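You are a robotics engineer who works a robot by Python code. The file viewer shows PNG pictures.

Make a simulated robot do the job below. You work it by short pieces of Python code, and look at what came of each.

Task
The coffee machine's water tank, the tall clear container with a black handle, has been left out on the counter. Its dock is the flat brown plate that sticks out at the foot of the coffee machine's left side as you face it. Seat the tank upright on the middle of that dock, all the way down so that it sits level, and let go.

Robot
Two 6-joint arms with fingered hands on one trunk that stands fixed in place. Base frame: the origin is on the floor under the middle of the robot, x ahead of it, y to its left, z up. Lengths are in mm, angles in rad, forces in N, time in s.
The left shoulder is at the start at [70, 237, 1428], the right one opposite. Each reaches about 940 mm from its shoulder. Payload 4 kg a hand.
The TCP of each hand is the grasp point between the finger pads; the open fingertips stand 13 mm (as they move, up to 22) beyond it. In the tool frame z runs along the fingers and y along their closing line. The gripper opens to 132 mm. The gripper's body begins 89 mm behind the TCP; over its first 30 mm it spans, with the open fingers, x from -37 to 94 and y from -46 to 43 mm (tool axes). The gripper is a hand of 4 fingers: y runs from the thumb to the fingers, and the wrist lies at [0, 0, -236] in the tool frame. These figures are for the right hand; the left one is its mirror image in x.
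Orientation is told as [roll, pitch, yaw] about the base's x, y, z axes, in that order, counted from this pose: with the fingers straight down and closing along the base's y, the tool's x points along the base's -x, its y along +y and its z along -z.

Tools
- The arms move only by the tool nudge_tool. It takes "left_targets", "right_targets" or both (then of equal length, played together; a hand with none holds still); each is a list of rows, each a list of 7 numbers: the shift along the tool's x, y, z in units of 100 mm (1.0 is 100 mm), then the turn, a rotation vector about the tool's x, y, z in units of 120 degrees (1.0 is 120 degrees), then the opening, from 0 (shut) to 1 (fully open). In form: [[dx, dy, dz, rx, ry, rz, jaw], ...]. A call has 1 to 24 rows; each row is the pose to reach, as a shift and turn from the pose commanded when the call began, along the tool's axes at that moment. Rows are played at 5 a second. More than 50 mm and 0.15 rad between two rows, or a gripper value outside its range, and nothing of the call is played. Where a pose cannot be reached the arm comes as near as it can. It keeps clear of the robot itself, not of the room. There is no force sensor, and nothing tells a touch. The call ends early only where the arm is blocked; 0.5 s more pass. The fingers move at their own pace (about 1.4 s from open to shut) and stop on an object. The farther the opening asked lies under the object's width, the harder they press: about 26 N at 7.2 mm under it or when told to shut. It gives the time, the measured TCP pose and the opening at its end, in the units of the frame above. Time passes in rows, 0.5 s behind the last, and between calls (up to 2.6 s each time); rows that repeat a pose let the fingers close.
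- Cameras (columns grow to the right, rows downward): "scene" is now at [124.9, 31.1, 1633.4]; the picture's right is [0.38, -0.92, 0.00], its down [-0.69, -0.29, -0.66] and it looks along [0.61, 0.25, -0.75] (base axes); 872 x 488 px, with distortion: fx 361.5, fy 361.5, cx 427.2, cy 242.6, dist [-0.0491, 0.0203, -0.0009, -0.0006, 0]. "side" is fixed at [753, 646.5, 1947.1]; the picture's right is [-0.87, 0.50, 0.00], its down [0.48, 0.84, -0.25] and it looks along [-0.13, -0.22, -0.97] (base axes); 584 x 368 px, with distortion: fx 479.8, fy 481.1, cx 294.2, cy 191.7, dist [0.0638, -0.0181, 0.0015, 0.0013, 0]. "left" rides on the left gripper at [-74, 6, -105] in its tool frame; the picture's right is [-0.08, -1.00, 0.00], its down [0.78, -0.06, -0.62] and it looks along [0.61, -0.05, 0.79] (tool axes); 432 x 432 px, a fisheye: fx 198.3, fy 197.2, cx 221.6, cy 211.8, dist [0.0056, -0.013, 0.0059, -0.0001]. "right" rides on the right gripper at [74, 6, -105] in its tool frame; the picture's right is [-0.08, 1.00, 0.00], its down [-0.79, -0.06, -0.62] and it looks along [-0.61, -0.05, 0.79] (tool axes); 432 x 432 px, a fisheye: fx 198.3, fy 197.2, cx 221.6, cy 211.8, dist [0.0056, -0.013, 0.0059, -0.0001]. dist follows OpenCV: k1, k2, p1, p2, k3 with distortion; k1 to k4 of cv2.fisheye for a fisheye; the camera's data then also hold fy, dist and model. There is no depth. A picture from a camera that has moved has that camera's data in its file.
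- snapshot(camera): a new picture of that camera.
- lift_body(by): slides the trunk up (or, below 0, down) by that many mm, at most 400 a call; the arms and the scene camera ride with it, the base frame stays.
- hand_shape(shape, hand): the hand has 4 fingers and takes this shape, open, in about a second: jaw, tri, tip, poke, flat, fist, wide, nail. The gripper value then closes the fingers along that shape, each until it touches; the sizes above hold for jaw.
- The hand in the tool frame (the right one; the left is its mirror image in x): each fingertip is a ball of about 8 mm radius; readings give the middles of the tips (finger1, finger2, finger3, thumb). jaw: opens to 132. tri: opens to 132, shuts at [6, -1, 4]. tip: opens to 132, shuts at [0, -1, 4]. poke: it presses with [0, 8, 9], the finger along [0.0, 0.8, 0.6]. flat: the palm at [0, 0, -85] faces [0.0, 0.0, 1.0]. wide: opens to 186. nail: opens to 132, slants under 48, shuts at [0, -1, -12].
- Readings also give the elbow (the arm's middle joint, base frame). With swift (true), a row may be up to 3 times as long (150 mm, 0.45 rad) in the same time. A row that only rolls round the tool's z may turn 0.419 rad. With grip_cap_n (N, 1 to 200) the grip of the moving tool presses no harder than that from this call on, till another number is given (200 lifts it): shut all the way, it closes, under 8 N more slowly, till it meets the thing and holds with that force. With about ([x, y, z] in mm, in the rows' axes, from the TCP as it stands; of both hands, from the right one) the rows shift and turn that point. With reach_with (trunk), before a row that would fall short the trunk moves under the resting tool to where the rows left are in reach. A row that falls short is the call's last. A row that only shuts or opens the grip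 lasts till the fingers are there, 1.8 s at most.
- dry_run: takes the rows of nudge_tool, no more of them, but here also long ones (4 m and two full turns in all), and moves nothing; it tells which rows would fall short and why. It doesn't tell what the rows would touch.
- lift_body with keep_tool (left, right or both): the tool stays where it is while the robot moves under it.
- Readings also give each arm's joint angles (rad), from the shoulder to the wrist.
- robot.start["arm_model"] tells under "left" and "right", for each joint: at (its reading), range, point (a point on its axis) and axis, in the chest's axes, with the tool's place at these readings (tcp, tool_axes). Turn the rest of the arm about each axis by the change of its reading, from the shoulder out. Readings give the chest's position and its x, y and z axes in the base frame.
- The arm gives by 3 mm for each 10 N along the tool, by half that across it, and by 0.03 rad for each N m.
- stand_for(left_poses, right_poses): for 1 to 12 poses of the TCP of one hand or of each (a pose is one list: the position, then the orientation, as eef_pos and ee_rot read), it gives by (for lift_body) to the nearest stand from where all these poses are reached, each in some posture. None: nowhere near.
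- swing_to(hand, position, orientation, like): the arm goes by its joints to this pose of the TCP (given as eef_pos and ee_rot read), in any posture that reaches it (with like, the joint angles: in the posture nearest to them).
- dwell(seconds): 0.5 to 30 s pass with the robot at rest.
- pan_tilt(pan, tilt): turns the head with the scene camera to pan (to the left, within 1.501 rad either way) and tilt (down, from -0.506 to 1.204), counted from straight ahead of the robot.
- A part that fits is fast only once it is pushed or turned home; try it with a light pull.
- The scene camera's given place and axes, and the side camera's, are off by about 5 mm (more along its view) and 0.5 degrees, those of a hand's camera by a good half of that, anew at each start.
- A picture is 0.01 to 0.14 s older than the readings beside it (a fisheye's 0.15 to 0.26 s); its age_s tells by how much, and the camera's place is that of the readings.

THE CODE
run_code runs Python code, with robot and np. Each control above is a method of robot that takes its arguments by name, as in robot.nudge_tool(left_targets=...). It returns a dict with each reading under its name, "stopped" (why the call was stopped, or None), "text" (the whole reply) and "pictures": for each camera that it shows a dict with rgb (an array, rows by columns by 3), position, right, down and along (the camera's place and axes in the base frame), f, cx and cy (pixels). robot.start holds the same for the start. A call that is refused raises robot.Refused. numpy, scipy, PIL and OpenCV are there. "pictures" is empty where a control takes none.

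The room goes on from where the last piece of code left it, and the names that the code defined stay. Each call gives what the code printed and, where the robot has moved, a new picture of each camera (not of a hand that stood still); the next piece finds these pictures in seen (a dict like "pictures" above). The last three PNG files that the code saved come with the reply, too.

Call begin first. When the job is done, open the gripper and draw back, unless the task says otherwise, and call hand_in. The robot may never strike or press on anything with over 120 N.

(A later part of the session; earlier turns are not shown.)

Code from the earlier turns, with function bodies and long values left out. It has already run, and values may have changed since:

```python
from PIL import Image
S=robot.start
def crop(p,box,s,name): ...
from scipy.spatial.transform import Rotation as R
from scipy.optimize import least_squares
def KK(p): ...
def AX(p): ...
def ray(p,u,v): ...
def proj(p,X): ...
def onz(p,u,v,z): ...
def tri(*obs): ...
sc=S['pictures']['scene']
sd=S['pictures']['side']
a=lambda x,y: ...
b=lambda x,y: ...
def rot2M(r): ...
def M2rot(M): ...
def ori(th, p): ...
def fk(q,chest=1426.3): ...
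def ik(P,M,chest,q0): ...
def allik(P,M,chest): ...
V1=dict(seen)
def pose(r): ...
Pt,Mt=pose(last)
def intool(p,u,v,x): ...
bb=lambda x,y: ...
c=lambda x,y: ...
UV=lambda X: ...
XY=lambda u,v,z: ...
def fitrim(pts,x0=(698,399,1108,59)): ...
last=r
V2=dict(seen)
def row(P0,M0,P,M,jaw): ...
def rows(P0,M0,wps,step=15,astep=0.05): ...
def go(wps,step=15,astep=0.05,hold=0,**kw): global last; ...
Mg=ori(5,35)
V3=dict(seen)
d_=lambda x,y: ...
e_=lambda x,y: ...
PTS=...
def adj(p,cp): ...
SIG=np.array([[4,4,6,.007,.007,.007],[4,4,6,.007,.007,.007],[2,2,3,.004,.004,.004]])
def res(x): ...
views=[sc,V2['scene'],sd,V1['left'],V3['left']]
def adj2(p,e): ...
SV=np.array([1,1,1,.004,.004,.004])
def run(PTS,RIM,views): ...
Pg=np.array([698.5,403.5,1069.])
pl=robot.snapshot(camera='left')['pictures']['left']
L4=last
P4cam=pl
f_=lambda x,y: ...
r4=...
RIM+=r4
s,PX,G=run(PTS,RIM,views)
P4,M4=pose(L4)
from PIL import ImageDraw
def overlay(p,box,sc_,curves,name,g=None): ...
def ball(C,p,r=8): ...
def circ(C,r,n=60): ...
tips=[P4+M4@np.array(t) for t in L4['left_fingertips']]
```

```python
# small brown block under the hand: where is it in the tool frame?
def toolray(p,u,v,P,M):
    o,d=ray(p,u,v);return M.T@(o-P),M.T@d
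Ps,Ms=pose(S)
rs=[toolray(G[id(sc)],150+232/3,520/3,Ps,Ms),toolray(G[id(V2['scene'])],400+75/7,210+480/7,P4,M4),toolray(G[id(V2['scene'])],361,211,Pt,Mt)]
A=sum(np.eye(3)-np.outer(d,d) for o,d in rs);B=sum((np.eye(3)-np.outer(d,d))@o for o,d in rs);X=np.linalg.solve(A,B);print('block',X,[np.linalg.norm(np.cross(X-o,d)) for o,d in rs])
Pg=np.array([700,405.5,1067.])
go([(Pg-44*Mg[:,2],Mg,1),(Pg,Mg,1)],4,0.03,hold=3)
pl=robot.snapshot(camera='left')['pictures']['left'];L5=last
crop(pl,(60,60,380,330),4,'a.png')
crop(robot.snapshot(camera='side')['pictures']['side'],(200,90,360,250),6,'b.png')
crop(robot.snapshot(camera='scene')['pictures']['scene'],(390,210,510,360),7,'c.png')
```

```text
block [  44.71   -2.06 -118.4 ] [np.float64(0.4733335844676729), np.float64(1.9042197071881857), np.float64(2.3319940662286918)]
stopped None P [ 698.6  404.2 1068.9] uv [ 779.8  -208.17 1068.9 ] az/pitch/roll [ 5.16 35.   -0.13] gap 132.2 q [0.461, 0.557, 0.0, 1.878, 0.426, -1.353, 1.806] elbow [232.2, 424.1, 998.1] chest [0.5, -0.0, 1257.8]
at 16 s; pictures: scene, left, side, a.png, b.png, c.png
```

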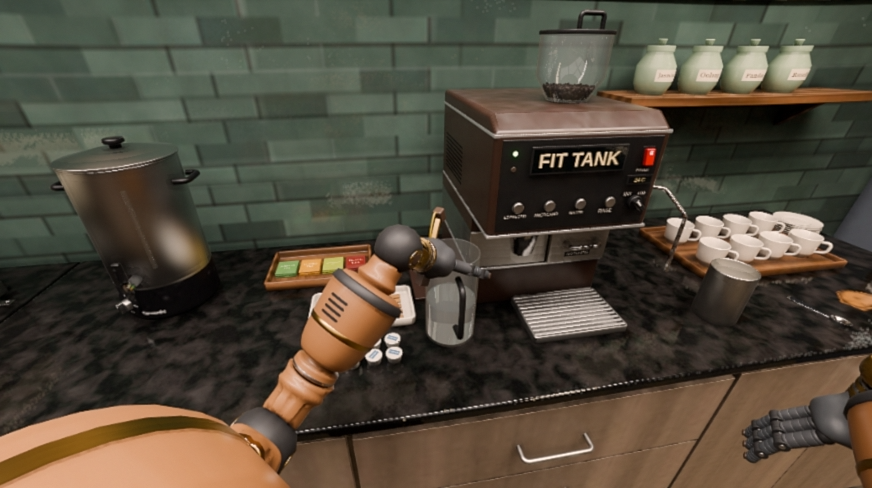

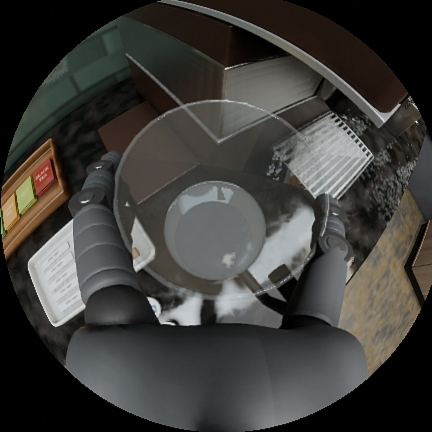

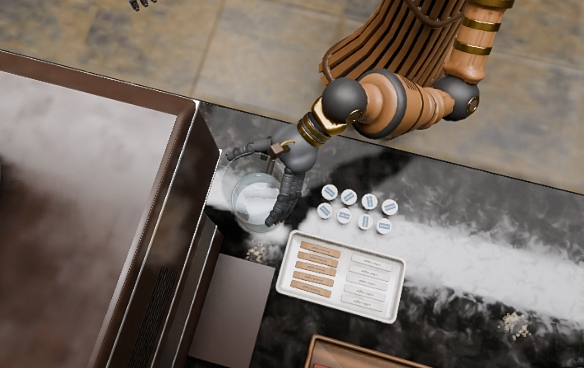

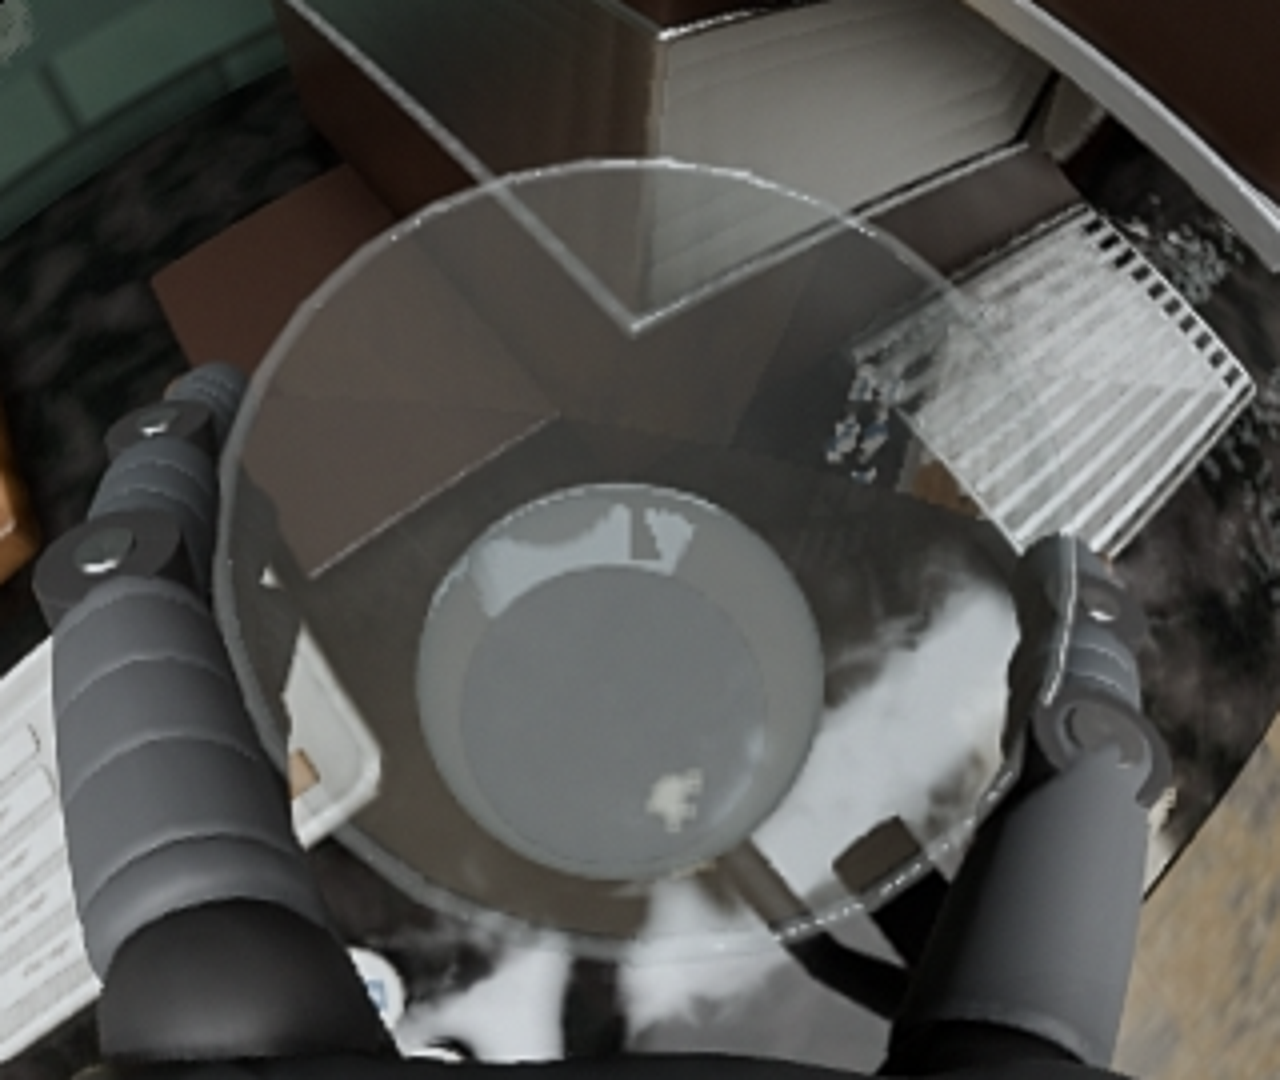

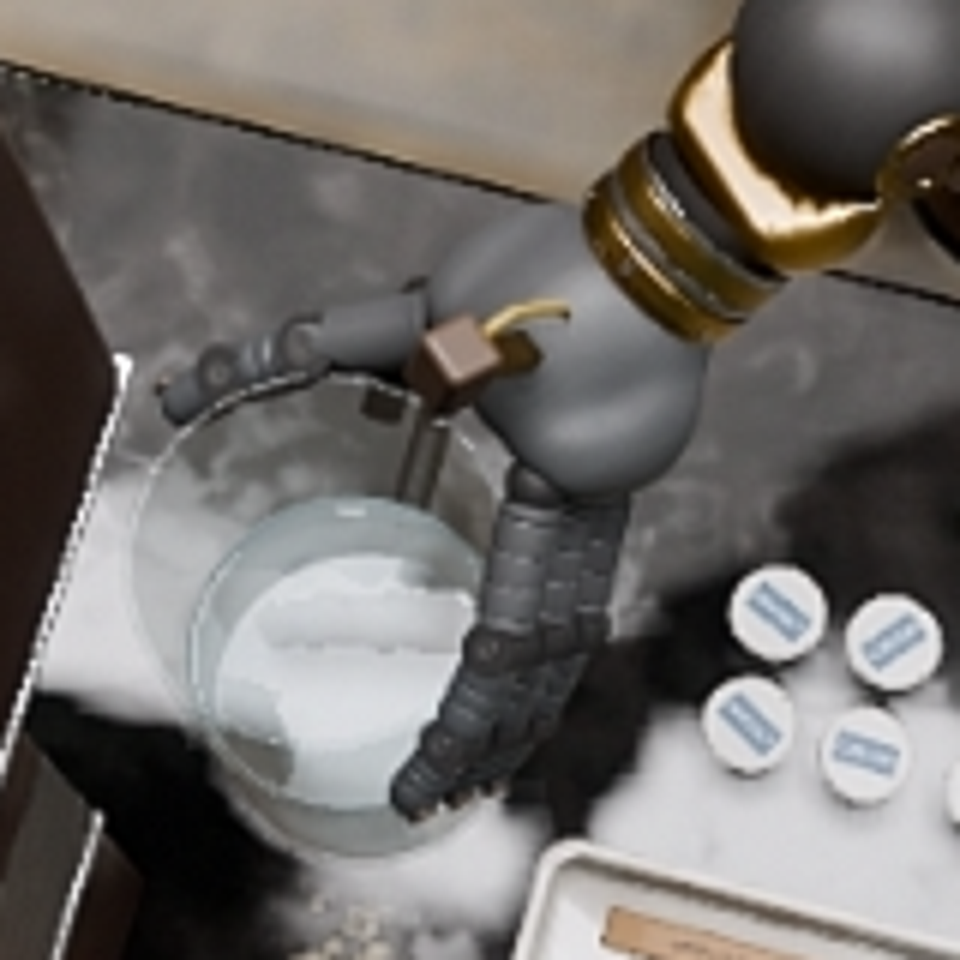

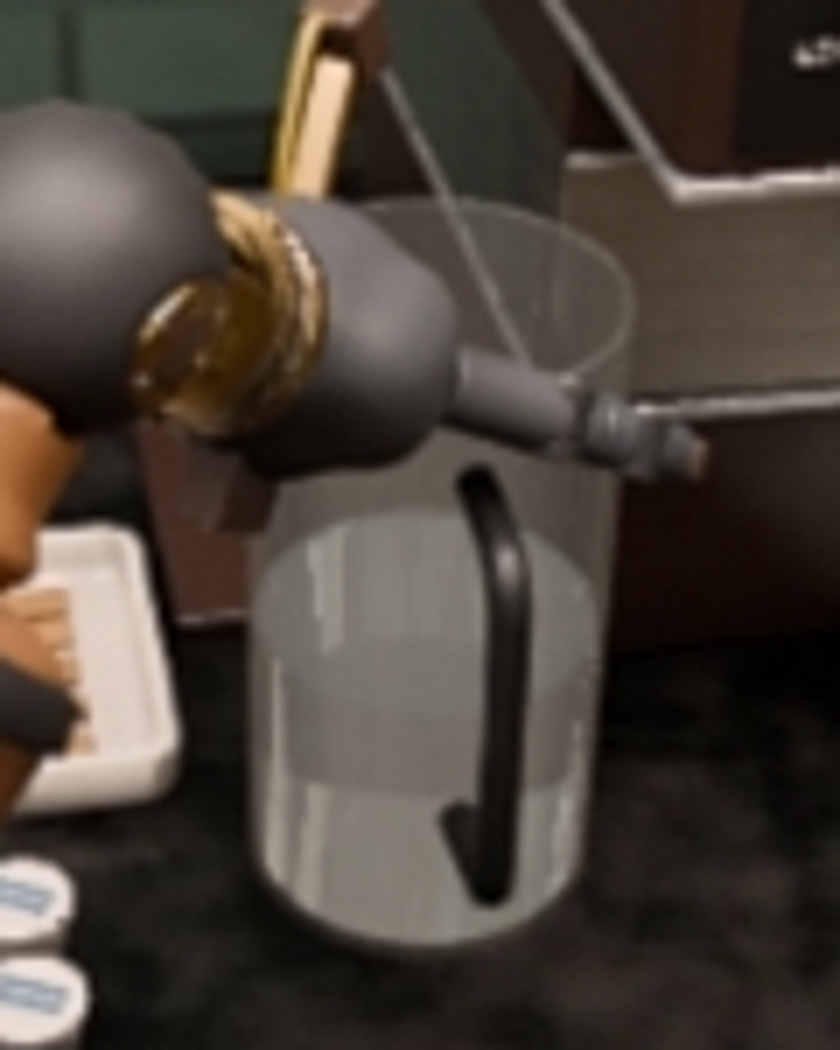

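```python
P5cam=pl;P5,M5=pose(L5)
g_=lambda x,y:(P5cam,60+(x+.5)/4-.5,60+(y+.5)/4-.5)
r5=[g_(*p) for p in [(222,560),(230,440),(300,305),(395,237),(500,185),(630,161),(745,177),(860,222),(1070,560),(1050,690),(1000,790),(850,912),(640,960),(440,900),(260,720)]]
for z in (1095,1099,1103):
    t=least_squares(lambda x:[np.hypot(*(onz(*o,z)[:2]-x[:2]))-x[2] for o in r5],[698,399,59]);print(z,t.x,M5.T@(np.r_[t.x[:2],z]-P5),t.fun)
h=np.array([np.cos(np.radians(5)),np.sin(np.radians(5)),0])
go([(P5-5*h,M5,1)],2,0.03,hold=3)
pl=robot.snapshot(camera='left')['pictures']['left'];L6=last
crop(pl,(60,60,380,330),4,'a.png')
crop(robot.snapshot(camera='side')['pictures']['side'],(200,90,360,250),6,'b.png')
crop(robot.snapshot(camera='scene')['pictures']['scene'],(390,210,510,360),7,'c.png')
```

```text
1095 [702.82 404.69  61.91] [-23.82   0.04 -11.49] [-0.83  0.59  1.57 -1.08 -0.54  0.51 -0.13  0.1  -0.22 -0.16  0.23  0.05  0.55 -0.32 -0.31]
1099 [700.77 404.75  59.29] [-25.93   0.28 -15.45] [-0.8   0.57  1.5  -1.04 -0.52  0.49 -0.13  0.1  -0.21 -0.16  0.22  0.05  0.53 -0.3  -0.29]
1103 [698.72 404.81  56.68] [-28.04   0.51 -19.41] [-0.76  0.54  1.44 -0.99 -0.5   0.47 -0.12  0.1  -0.2  -0.15  0.21  0.05  0.5  -0.29 -0.28]
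stopped None P [ 694.5  405.3 1068.3] uv [ 777.68 -204.5  1068.3 ] az/pitch/roll [ 5.16 35.11 -0.  ] gap 132.2 q [0.449, 0.569, 0.0, 1.892, 0.429, -1.353, 1.817] elbow [228.0, 430.0, 998.9] chest [1.1, 0.4, 1257.8]
at 18 s; pictures: scene, left, side, a.png, b.png, c.png
```

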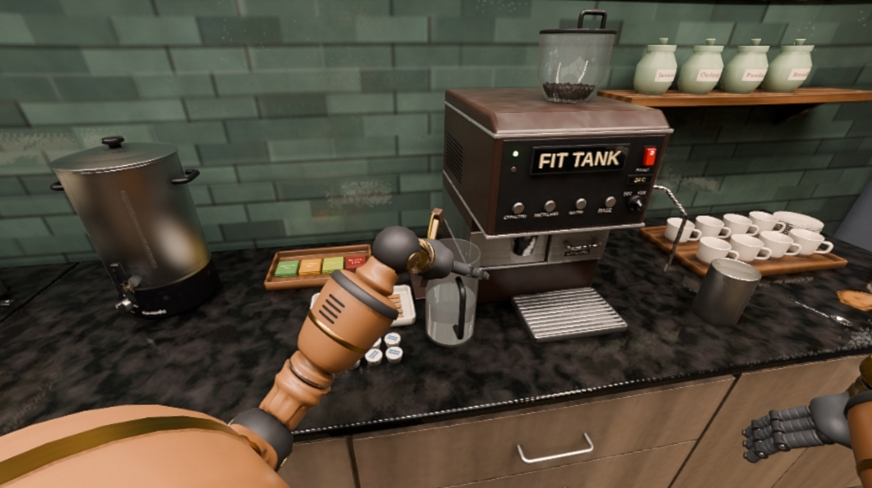

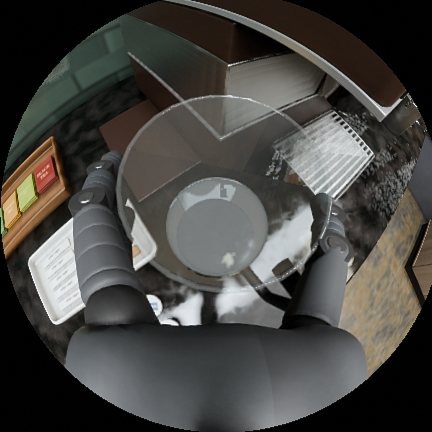

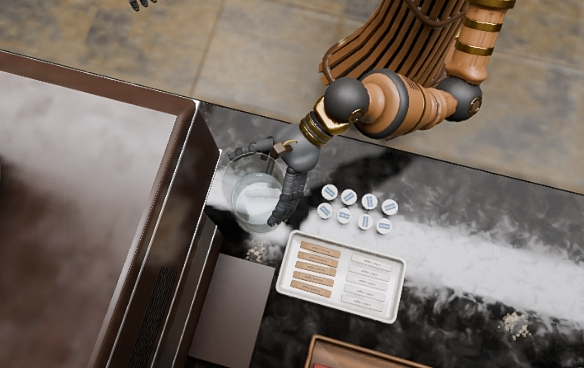

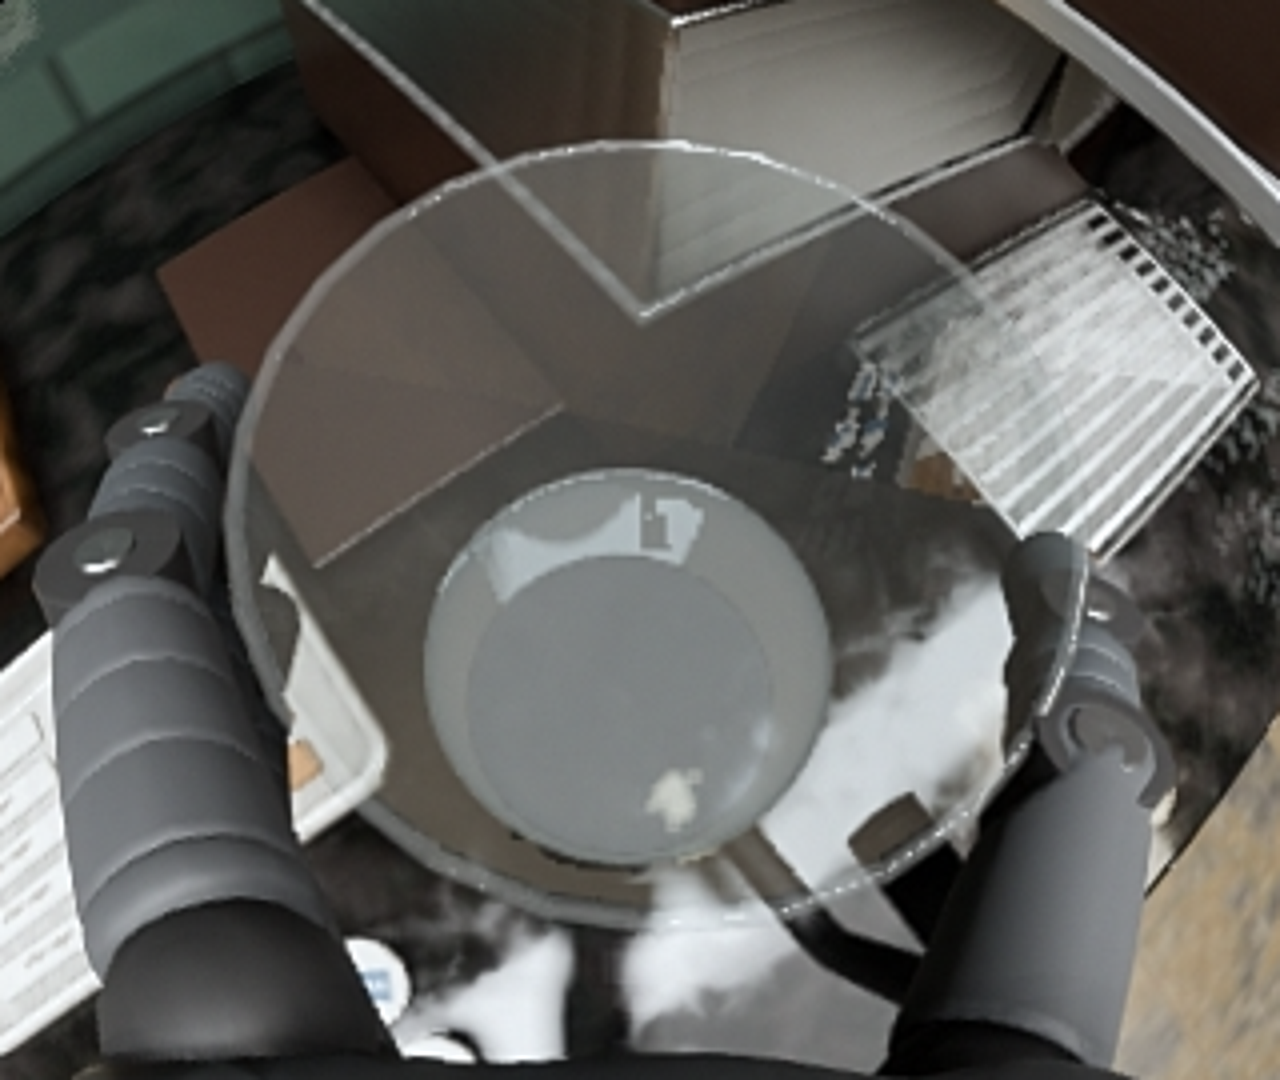

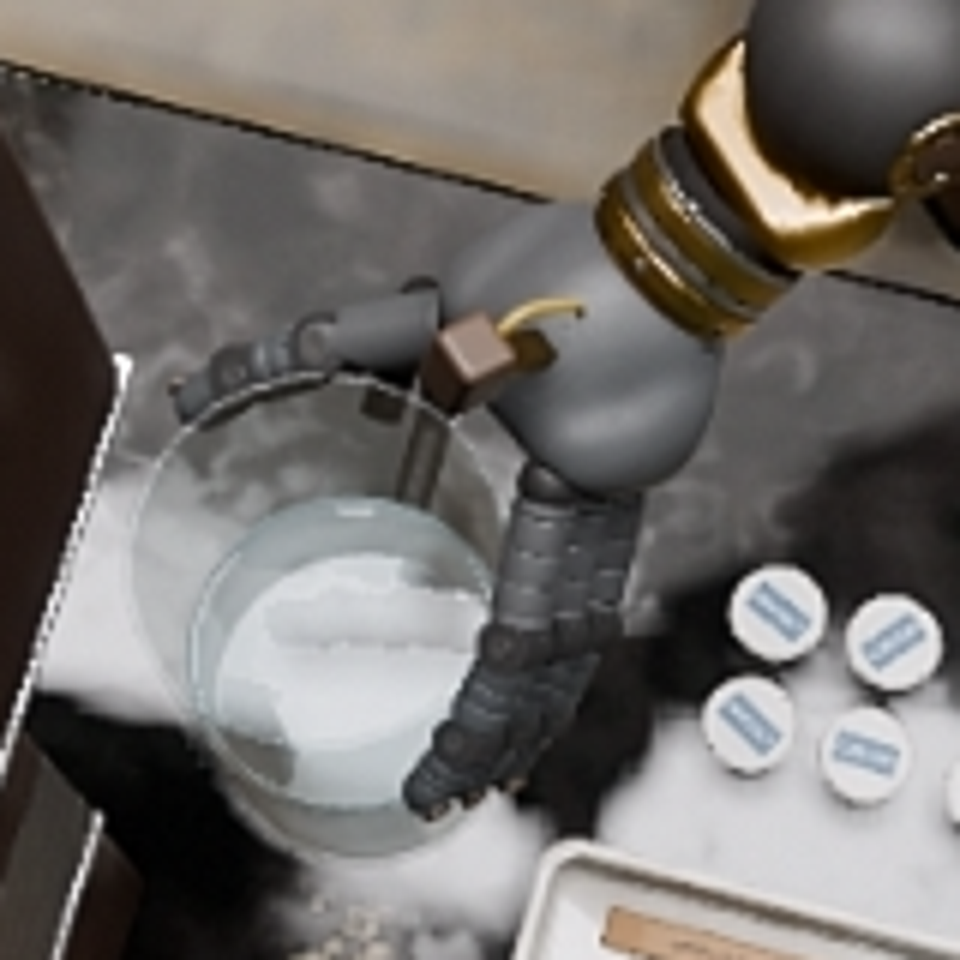

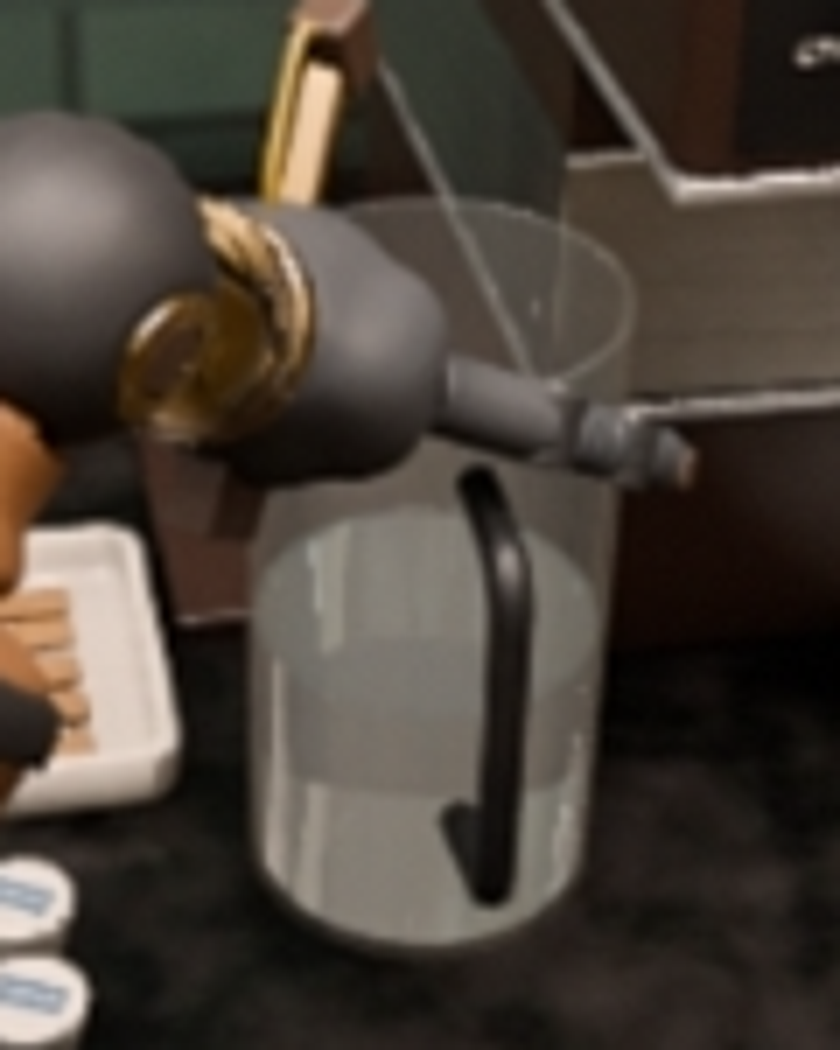

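```python
def looks():
    global pl,ps,pc
    pl=robot.snapshot(camera='left')['pictures']['left'];ps=robot.snapshot(camera='side')['pictures']['side'];pc=robot.snapshot(camera='scene')['pictures']['scene']
    pl['cam']=2;ps['cam']=1;pc['cam']=0
looks();pl6,ps6,pc6=pl,ps,pc
last=robot.nudge_tool(left_targets=[[0,0,0,0,0,0,0.0]]*4,grip_cap_n=5)
print({k:last[k] for k in ('stopped','left_eef_pos','left_ee_rot','left_finger_gap','left_fingertips')})
looks()
crop(pl,(60,60,380,330),4,'a.png');crop(ps,(200,90,360,250),6,'b.png');crop(pc,(390,210,510,360),7,'c.png')
```

```text
{'stopped': None, 'left_eef_pos': [693.9, 405.7, 1068.2], 'left_ee_rot': [0.001, -0.957, 0.093], 'left_finger_gap': 118.7, 'left_fingertips': [[-22.2, 62.0, 5.6], [0.2, 64.0, 4.8], [23.4, 60.3, 5.8], [0.5, -71.4, 4.7]]}
at 20 s; pictures: scene, left, side, a.png, b.png, c.png
```

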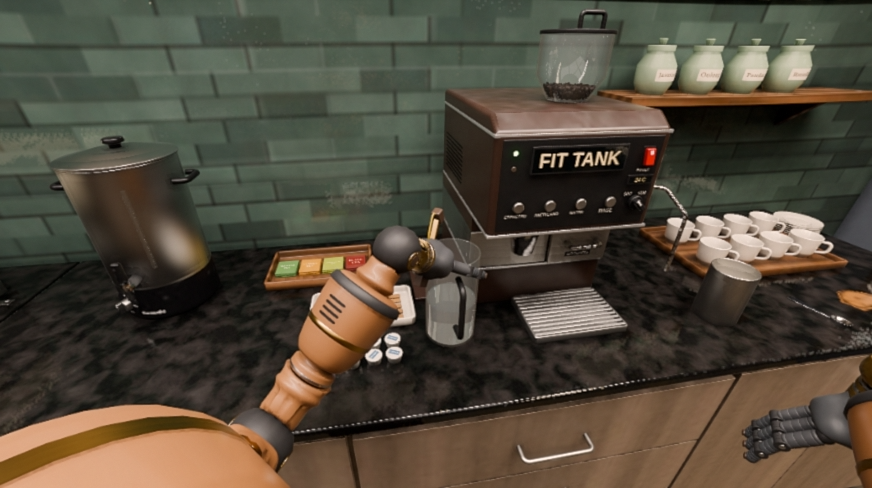

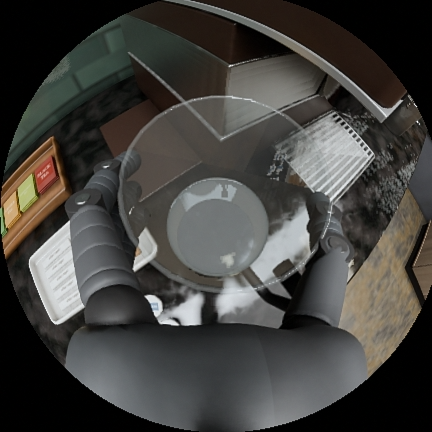

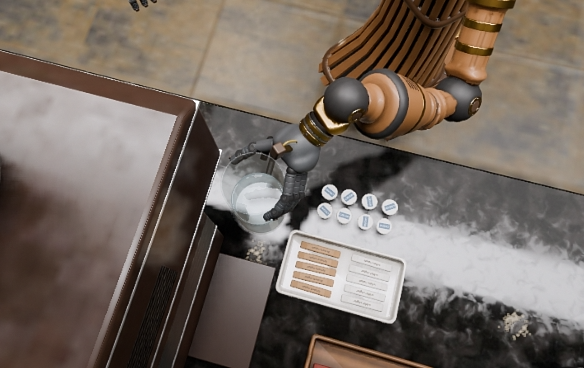

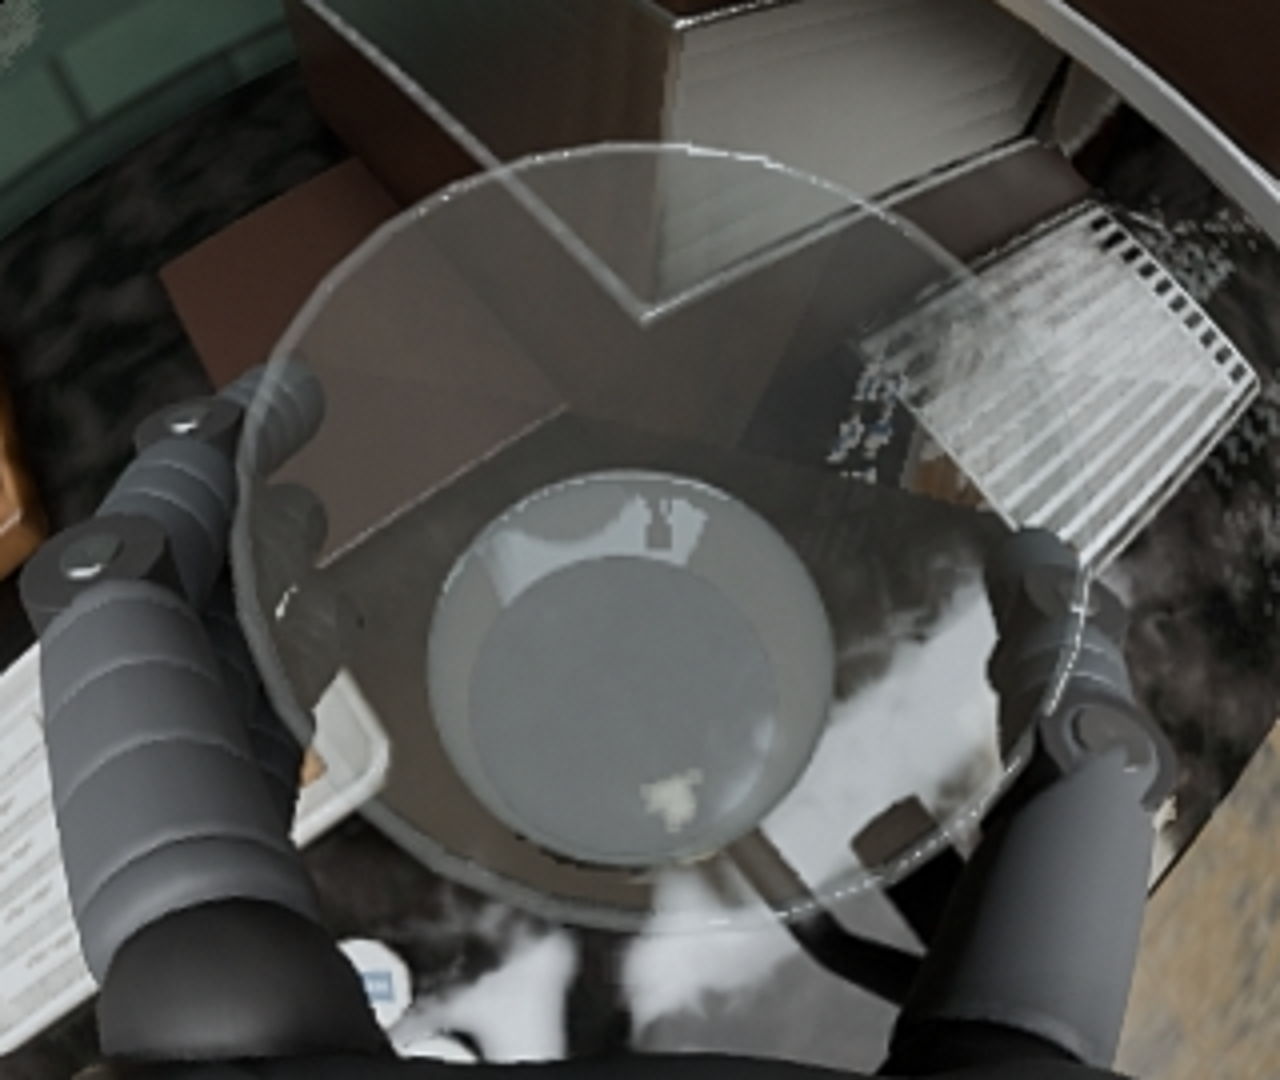

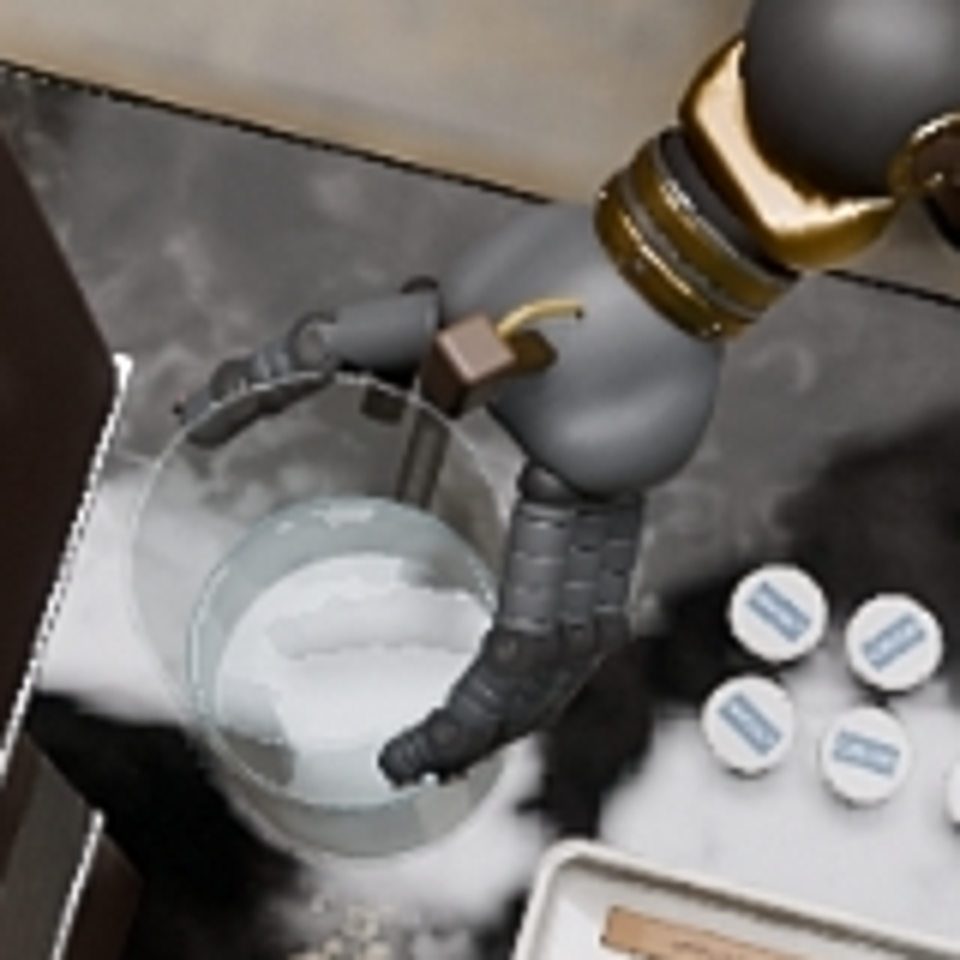

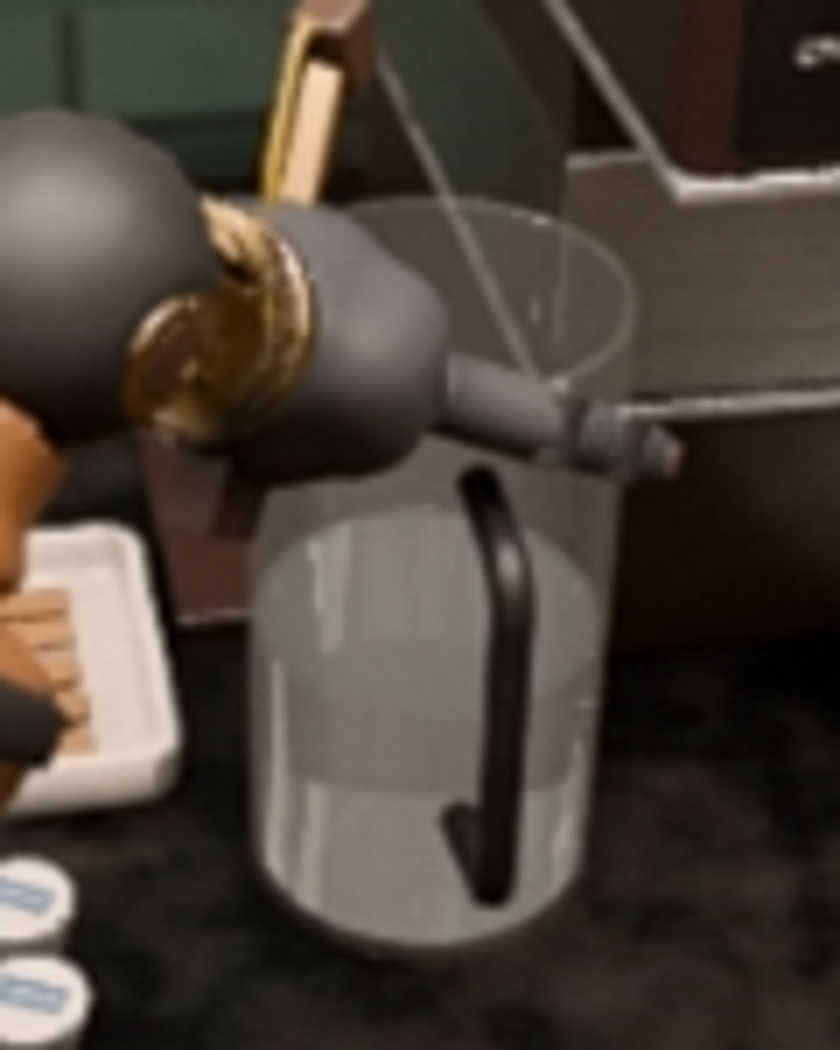

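```python
last=robot.nudge_tool(left_targets=[[0,0,0,0,0,0,0.0]]*4,grip_cap_n=200)
print({k:last[k] for k in ('stopped','left_eef_pos','left_ee_rot','left_finger_gap','left_fingertips')})
looks();pl7,ps7,pc7,L7=pl,ps,pc,last
P7,M7=pose(last)
go([(P7+[0,0,14],M7,0)],2,0.03,hold=3)
print(last['left_fingertips'])
looks()
crop(pl,(60,60,380,330),4,'a.png');crop(pl7,(60,60,380,330),4,'b.png');crop(pc,(390,210,510,360),7,'c.png')
```

```text
{'stopped': None, 'left_eef_pos': [694.3, 406.0, 1067.9], 'left_ee_rot': [0.008, -0.955, 0.087], 'left_finger_gap': 110.3, 'left_fingertips': [[-22.7, 59.2, 5.0], [0.5, 62.0, 5.9], [23.2, 58.6, 5.6], [0.6, -68.1, 5.2]]}
stopped None P [ 693.8  405.4 1081.8] uv [ 777.26 -203.93 1081.8 ] az/pitch/roll [ 5.09 35.17 -0.03] gap 109.9 q [0.476, 0.574, 0.0, 1.908, 0.438, -1.395, 1.82] elbow [237.4, 434.4, 1005.1] chest [1.5, 0.2, 1258.1]
[[-23.5, 57.8, 5.1], [-0.3, 61.1, 5.8], [23.0, 57.6, 6.1], [0.4, -69.0, 5.2]]
at 24 s; pictures: scene, left, side, a.png, b.png, c.png
```

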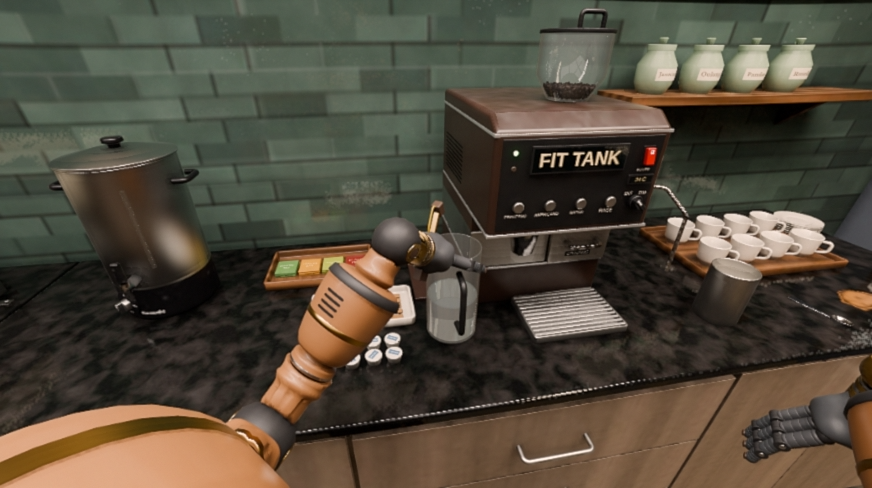

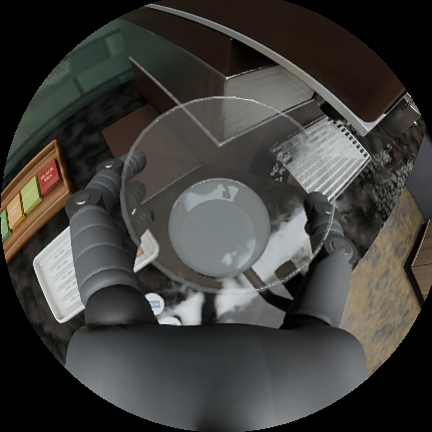

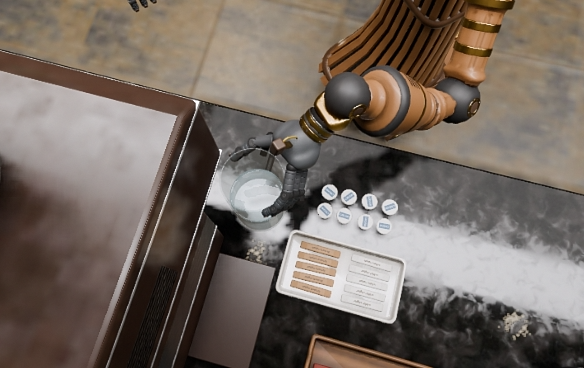

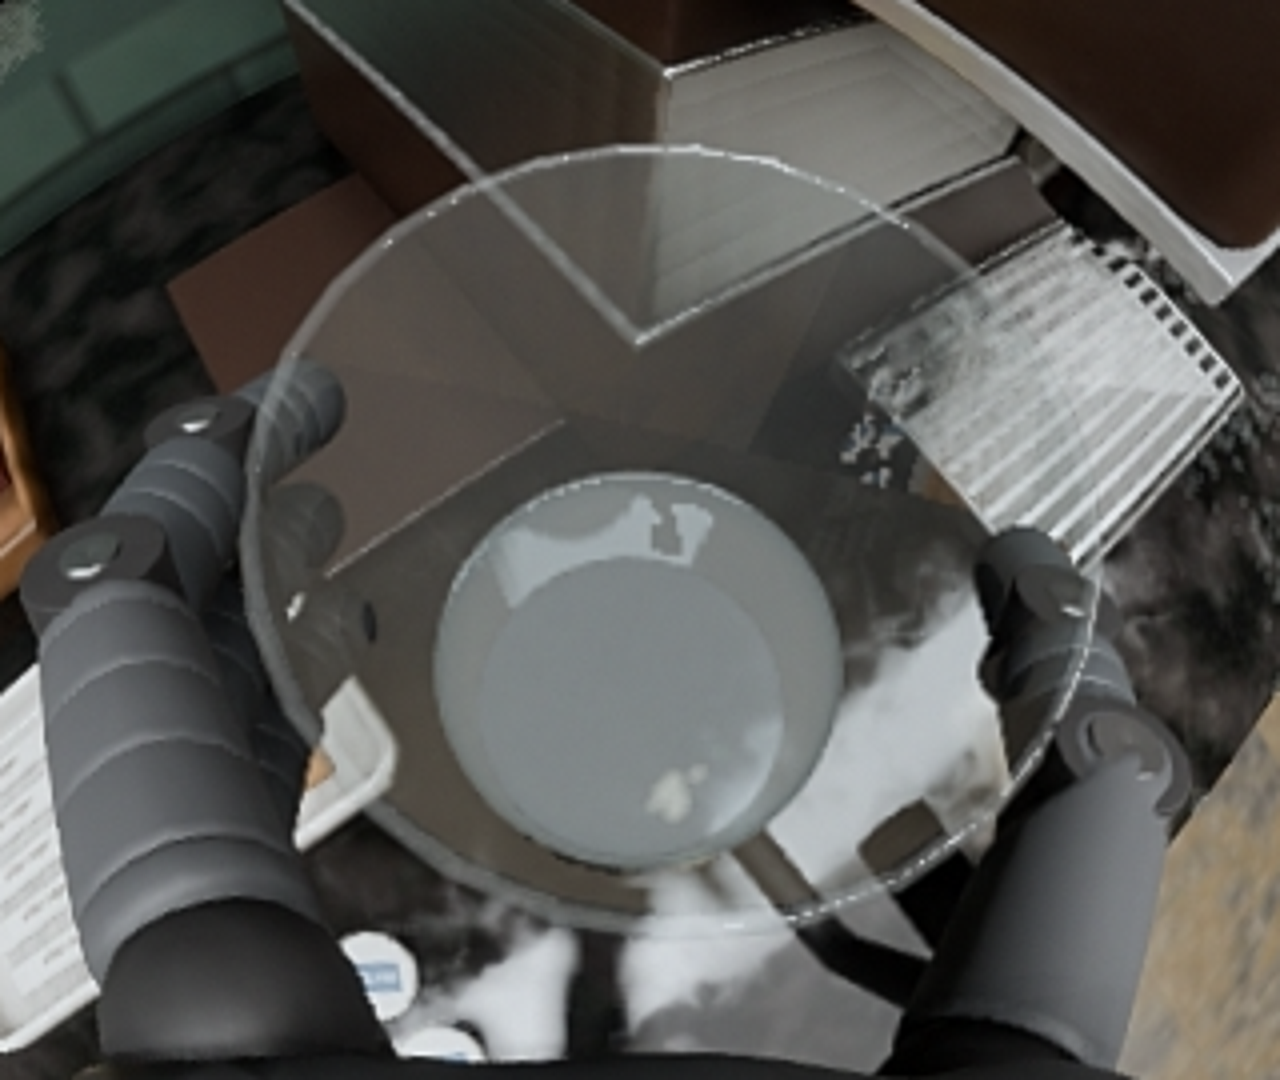

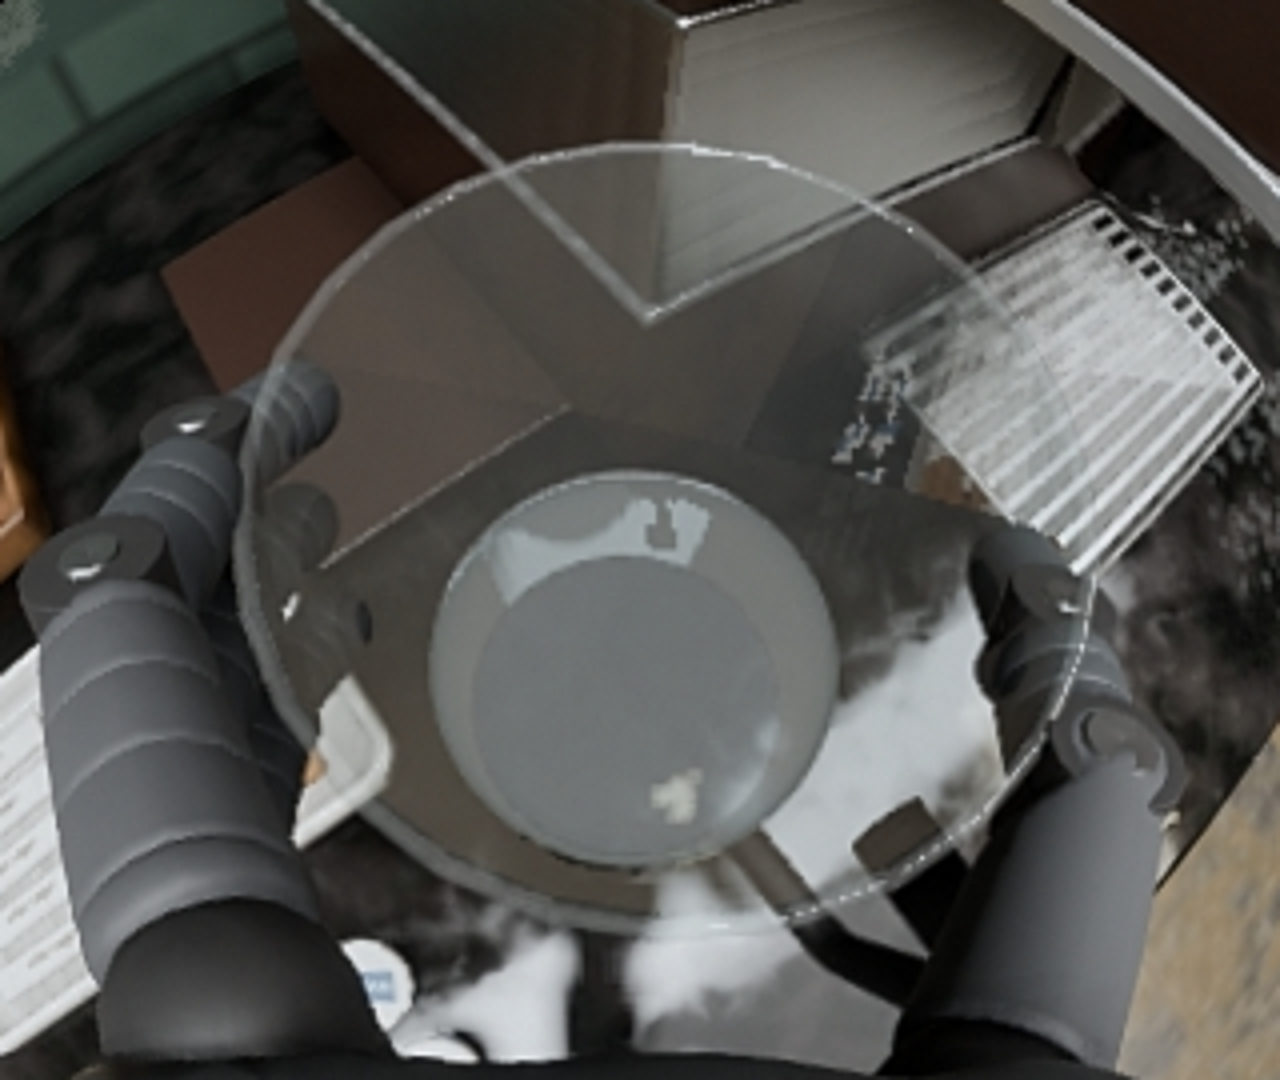

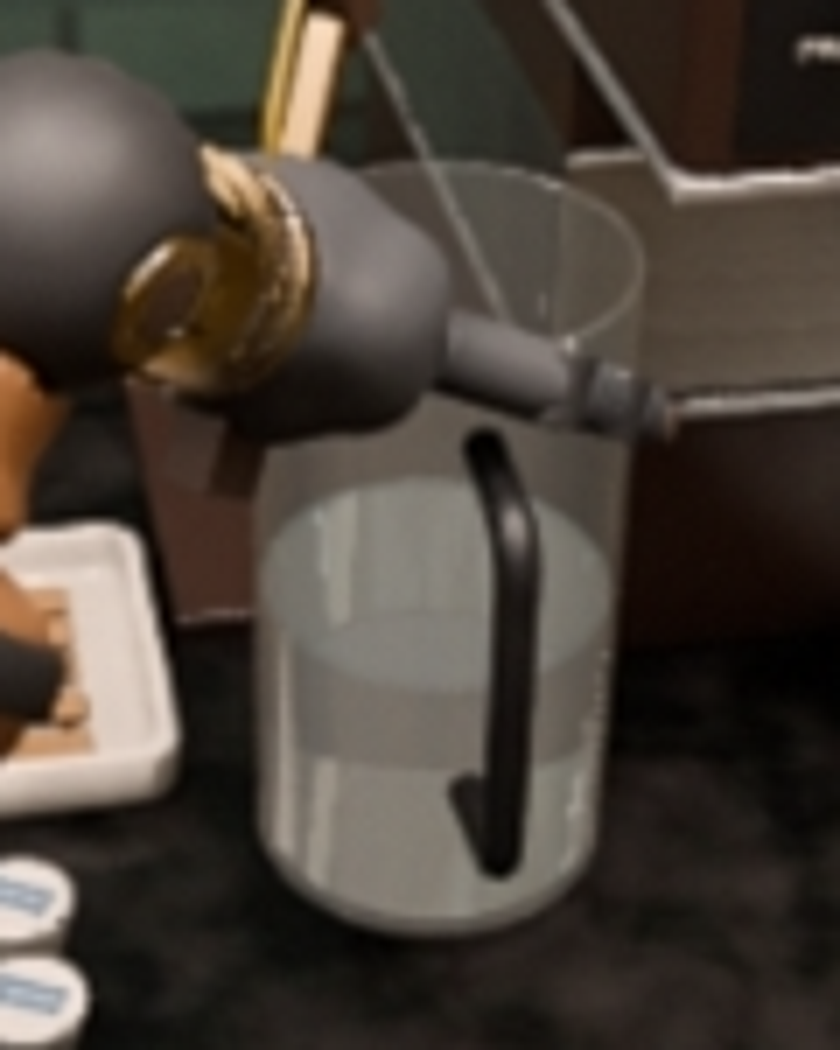

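```python
P8,M8=pose(last);pl8=pl
def mk(p,x0,y0,s): return lambda x,y:(p,x0+(x+.5)/s-.5,y0+(y+.5)/s-.5)
h_=mk(pl8,60,60,4)
r8=[h_(*p) for p in [(250,520),(285,365),(385,240),(480,182),(660,149),(775,165),(900,222),(1095,590),(1070,700),(975,825),(800,917),(640,930),(450,870),(280,680)]]
def fitr(pts,r=59.2,z0=1110):
    t=least_squares(lambda x:[np.hypot(*(onz(*o,x[2])[:2]-x[:2]))-r for o in pts],[*pts[0][0]['position'][:2],z0]);return t.x,np.abs(t.fun).max()
C8,e=fitr(r8);rimT=M8.T@(C8-P8);print(C8,UV(C8),e,rimT,'offset',C8-P8)
print('tray',[UV(onz(G[id(sd)],*b(*p)[1:],905)) for p in [(650,635),(582,880)]])
def tcp_for(u,v,ztcp,M):
    o=M@rimT;c=XY(u,v,0);return np.array([c[0]-o[0],c[1]-o[1],ztcp])
M1=ori(3,35)
go([(P8+[0,0,26],M8,0),(tcp_for(800,-192,1112,M1),M1,0)],3.5,0.03,hold=2)
print(last['left_fingertips'])
```

```text
[ 699.42  402.43 1113.76] [ 779.13 -210.   1113.76] 0.6216127623361984 [-29.19  -3.48 -14.05] offset [ 5.62 -2.97 31.96]
tray [array([ 831.56, -128.26,  905.  ]), array([ 940.22, -129.16,  905.  ])]
stopped None P [ 694.9  432.8 1112.6] uv [ 797.41 -185.33 1112.6 ] az/pitch/roll [ 3.18 34.94  0.23] gap 110.5 q [0.525, 0.691, 0.0, 1.862, 0.586, -1.372, 1.794] elbow [236.0, 468.3, 1037.9] chest [1.6, 0.3, 1258.1]
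[[-23.0, 58.1, 5.4], [-0.3, 61.1, 5.8], [23.0, 57.6, 6.1], [-0.4, -69.0, 5.1]]
at 28 s; pictures: scene, left, side
```

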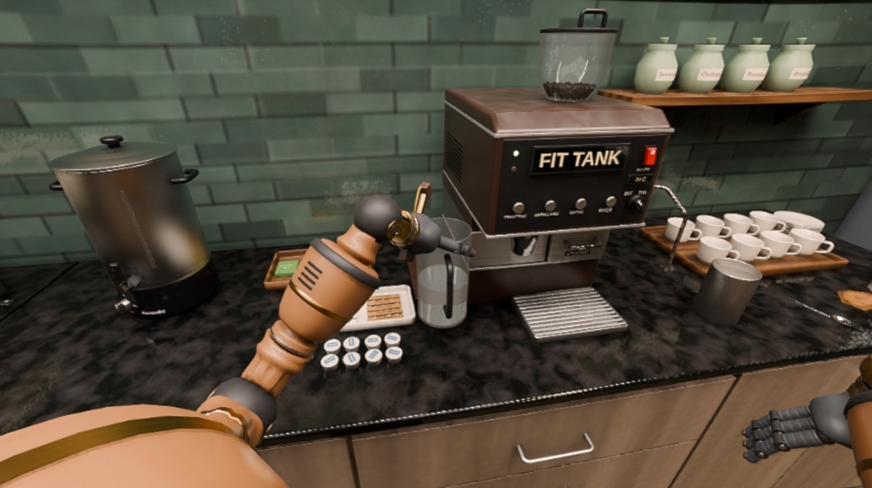

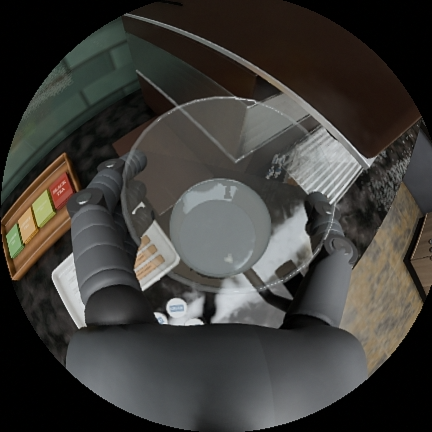

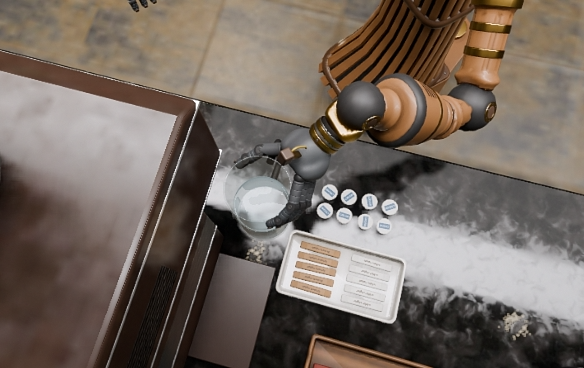

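```python
def smooth(P,M,jaw,n=22,hold=2,**kw):
    global last
    P0,M0=pose(last);rv=R.from_matrix(M0.T@M).as_rotvec();rw=[]
    for i in range(1,n+1):
        t=(1-np.cos(np.pi*i/n))/2
        rw.append([float(x) for x in row(P0,M0,P0+(np.array(P)-P0)*t,M0@R.from_rotvec(rv*t).as_matrix(),jaw)])
    rw+=[rw[-1]]*hold
    d=robot.dry_run(left_targets=rw)['text']
    if not d.startswith('every row'): print(d);return
    last=robot.nudge_tool(left_targets=rw,**kw);report()
def report():
    P,M=pose(last);z=M[:,2]
    print('stopped',last['stopped'],'P',P,'tank uv',UV(P+M@rimT),'az/pitch/roll',np.degrees([np.arctan2(z[1],z[0]),-np.arcsin(z[2]),np.arcsin(M[2,1])]),'gap',last['left_finger_gap'],'\nq',last['left_joint angles'],'elbow',last['left_elbow'],'chest',last['chest position'],'\ntips',last['left_fingertips'])
M2=ori(0,35)
smooth(tcp_for(920,-191,1112,M2),M2,0)
looks();crop(ps,(160,130,360,368),4,'b.png');crop(pc,(370,180,510,340),6,'c.png')
```

```text
stopped None P [ 781.   519.5 1110.5] tank uv [ 920.95 -190.93 1142.49] az/pitch/roll [ 0.13 34.94 -0.26] gap 109.4 
q [0.789, 0.648, 0.0, 1.339, 0.688, -1.215, 1.428] elbow [293.9, 454.8, 1078.4] chest [1.7, 0.7, 1258.1] 
tips [[-23.7, 56.6, 5.8], [-0.3, 59.9, 5.9], [23.1, 57.1, 6.4], [0.3, -69.7, 3.8]]
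at 33 s; pictures: scene, left, side, b.png, c.png
```

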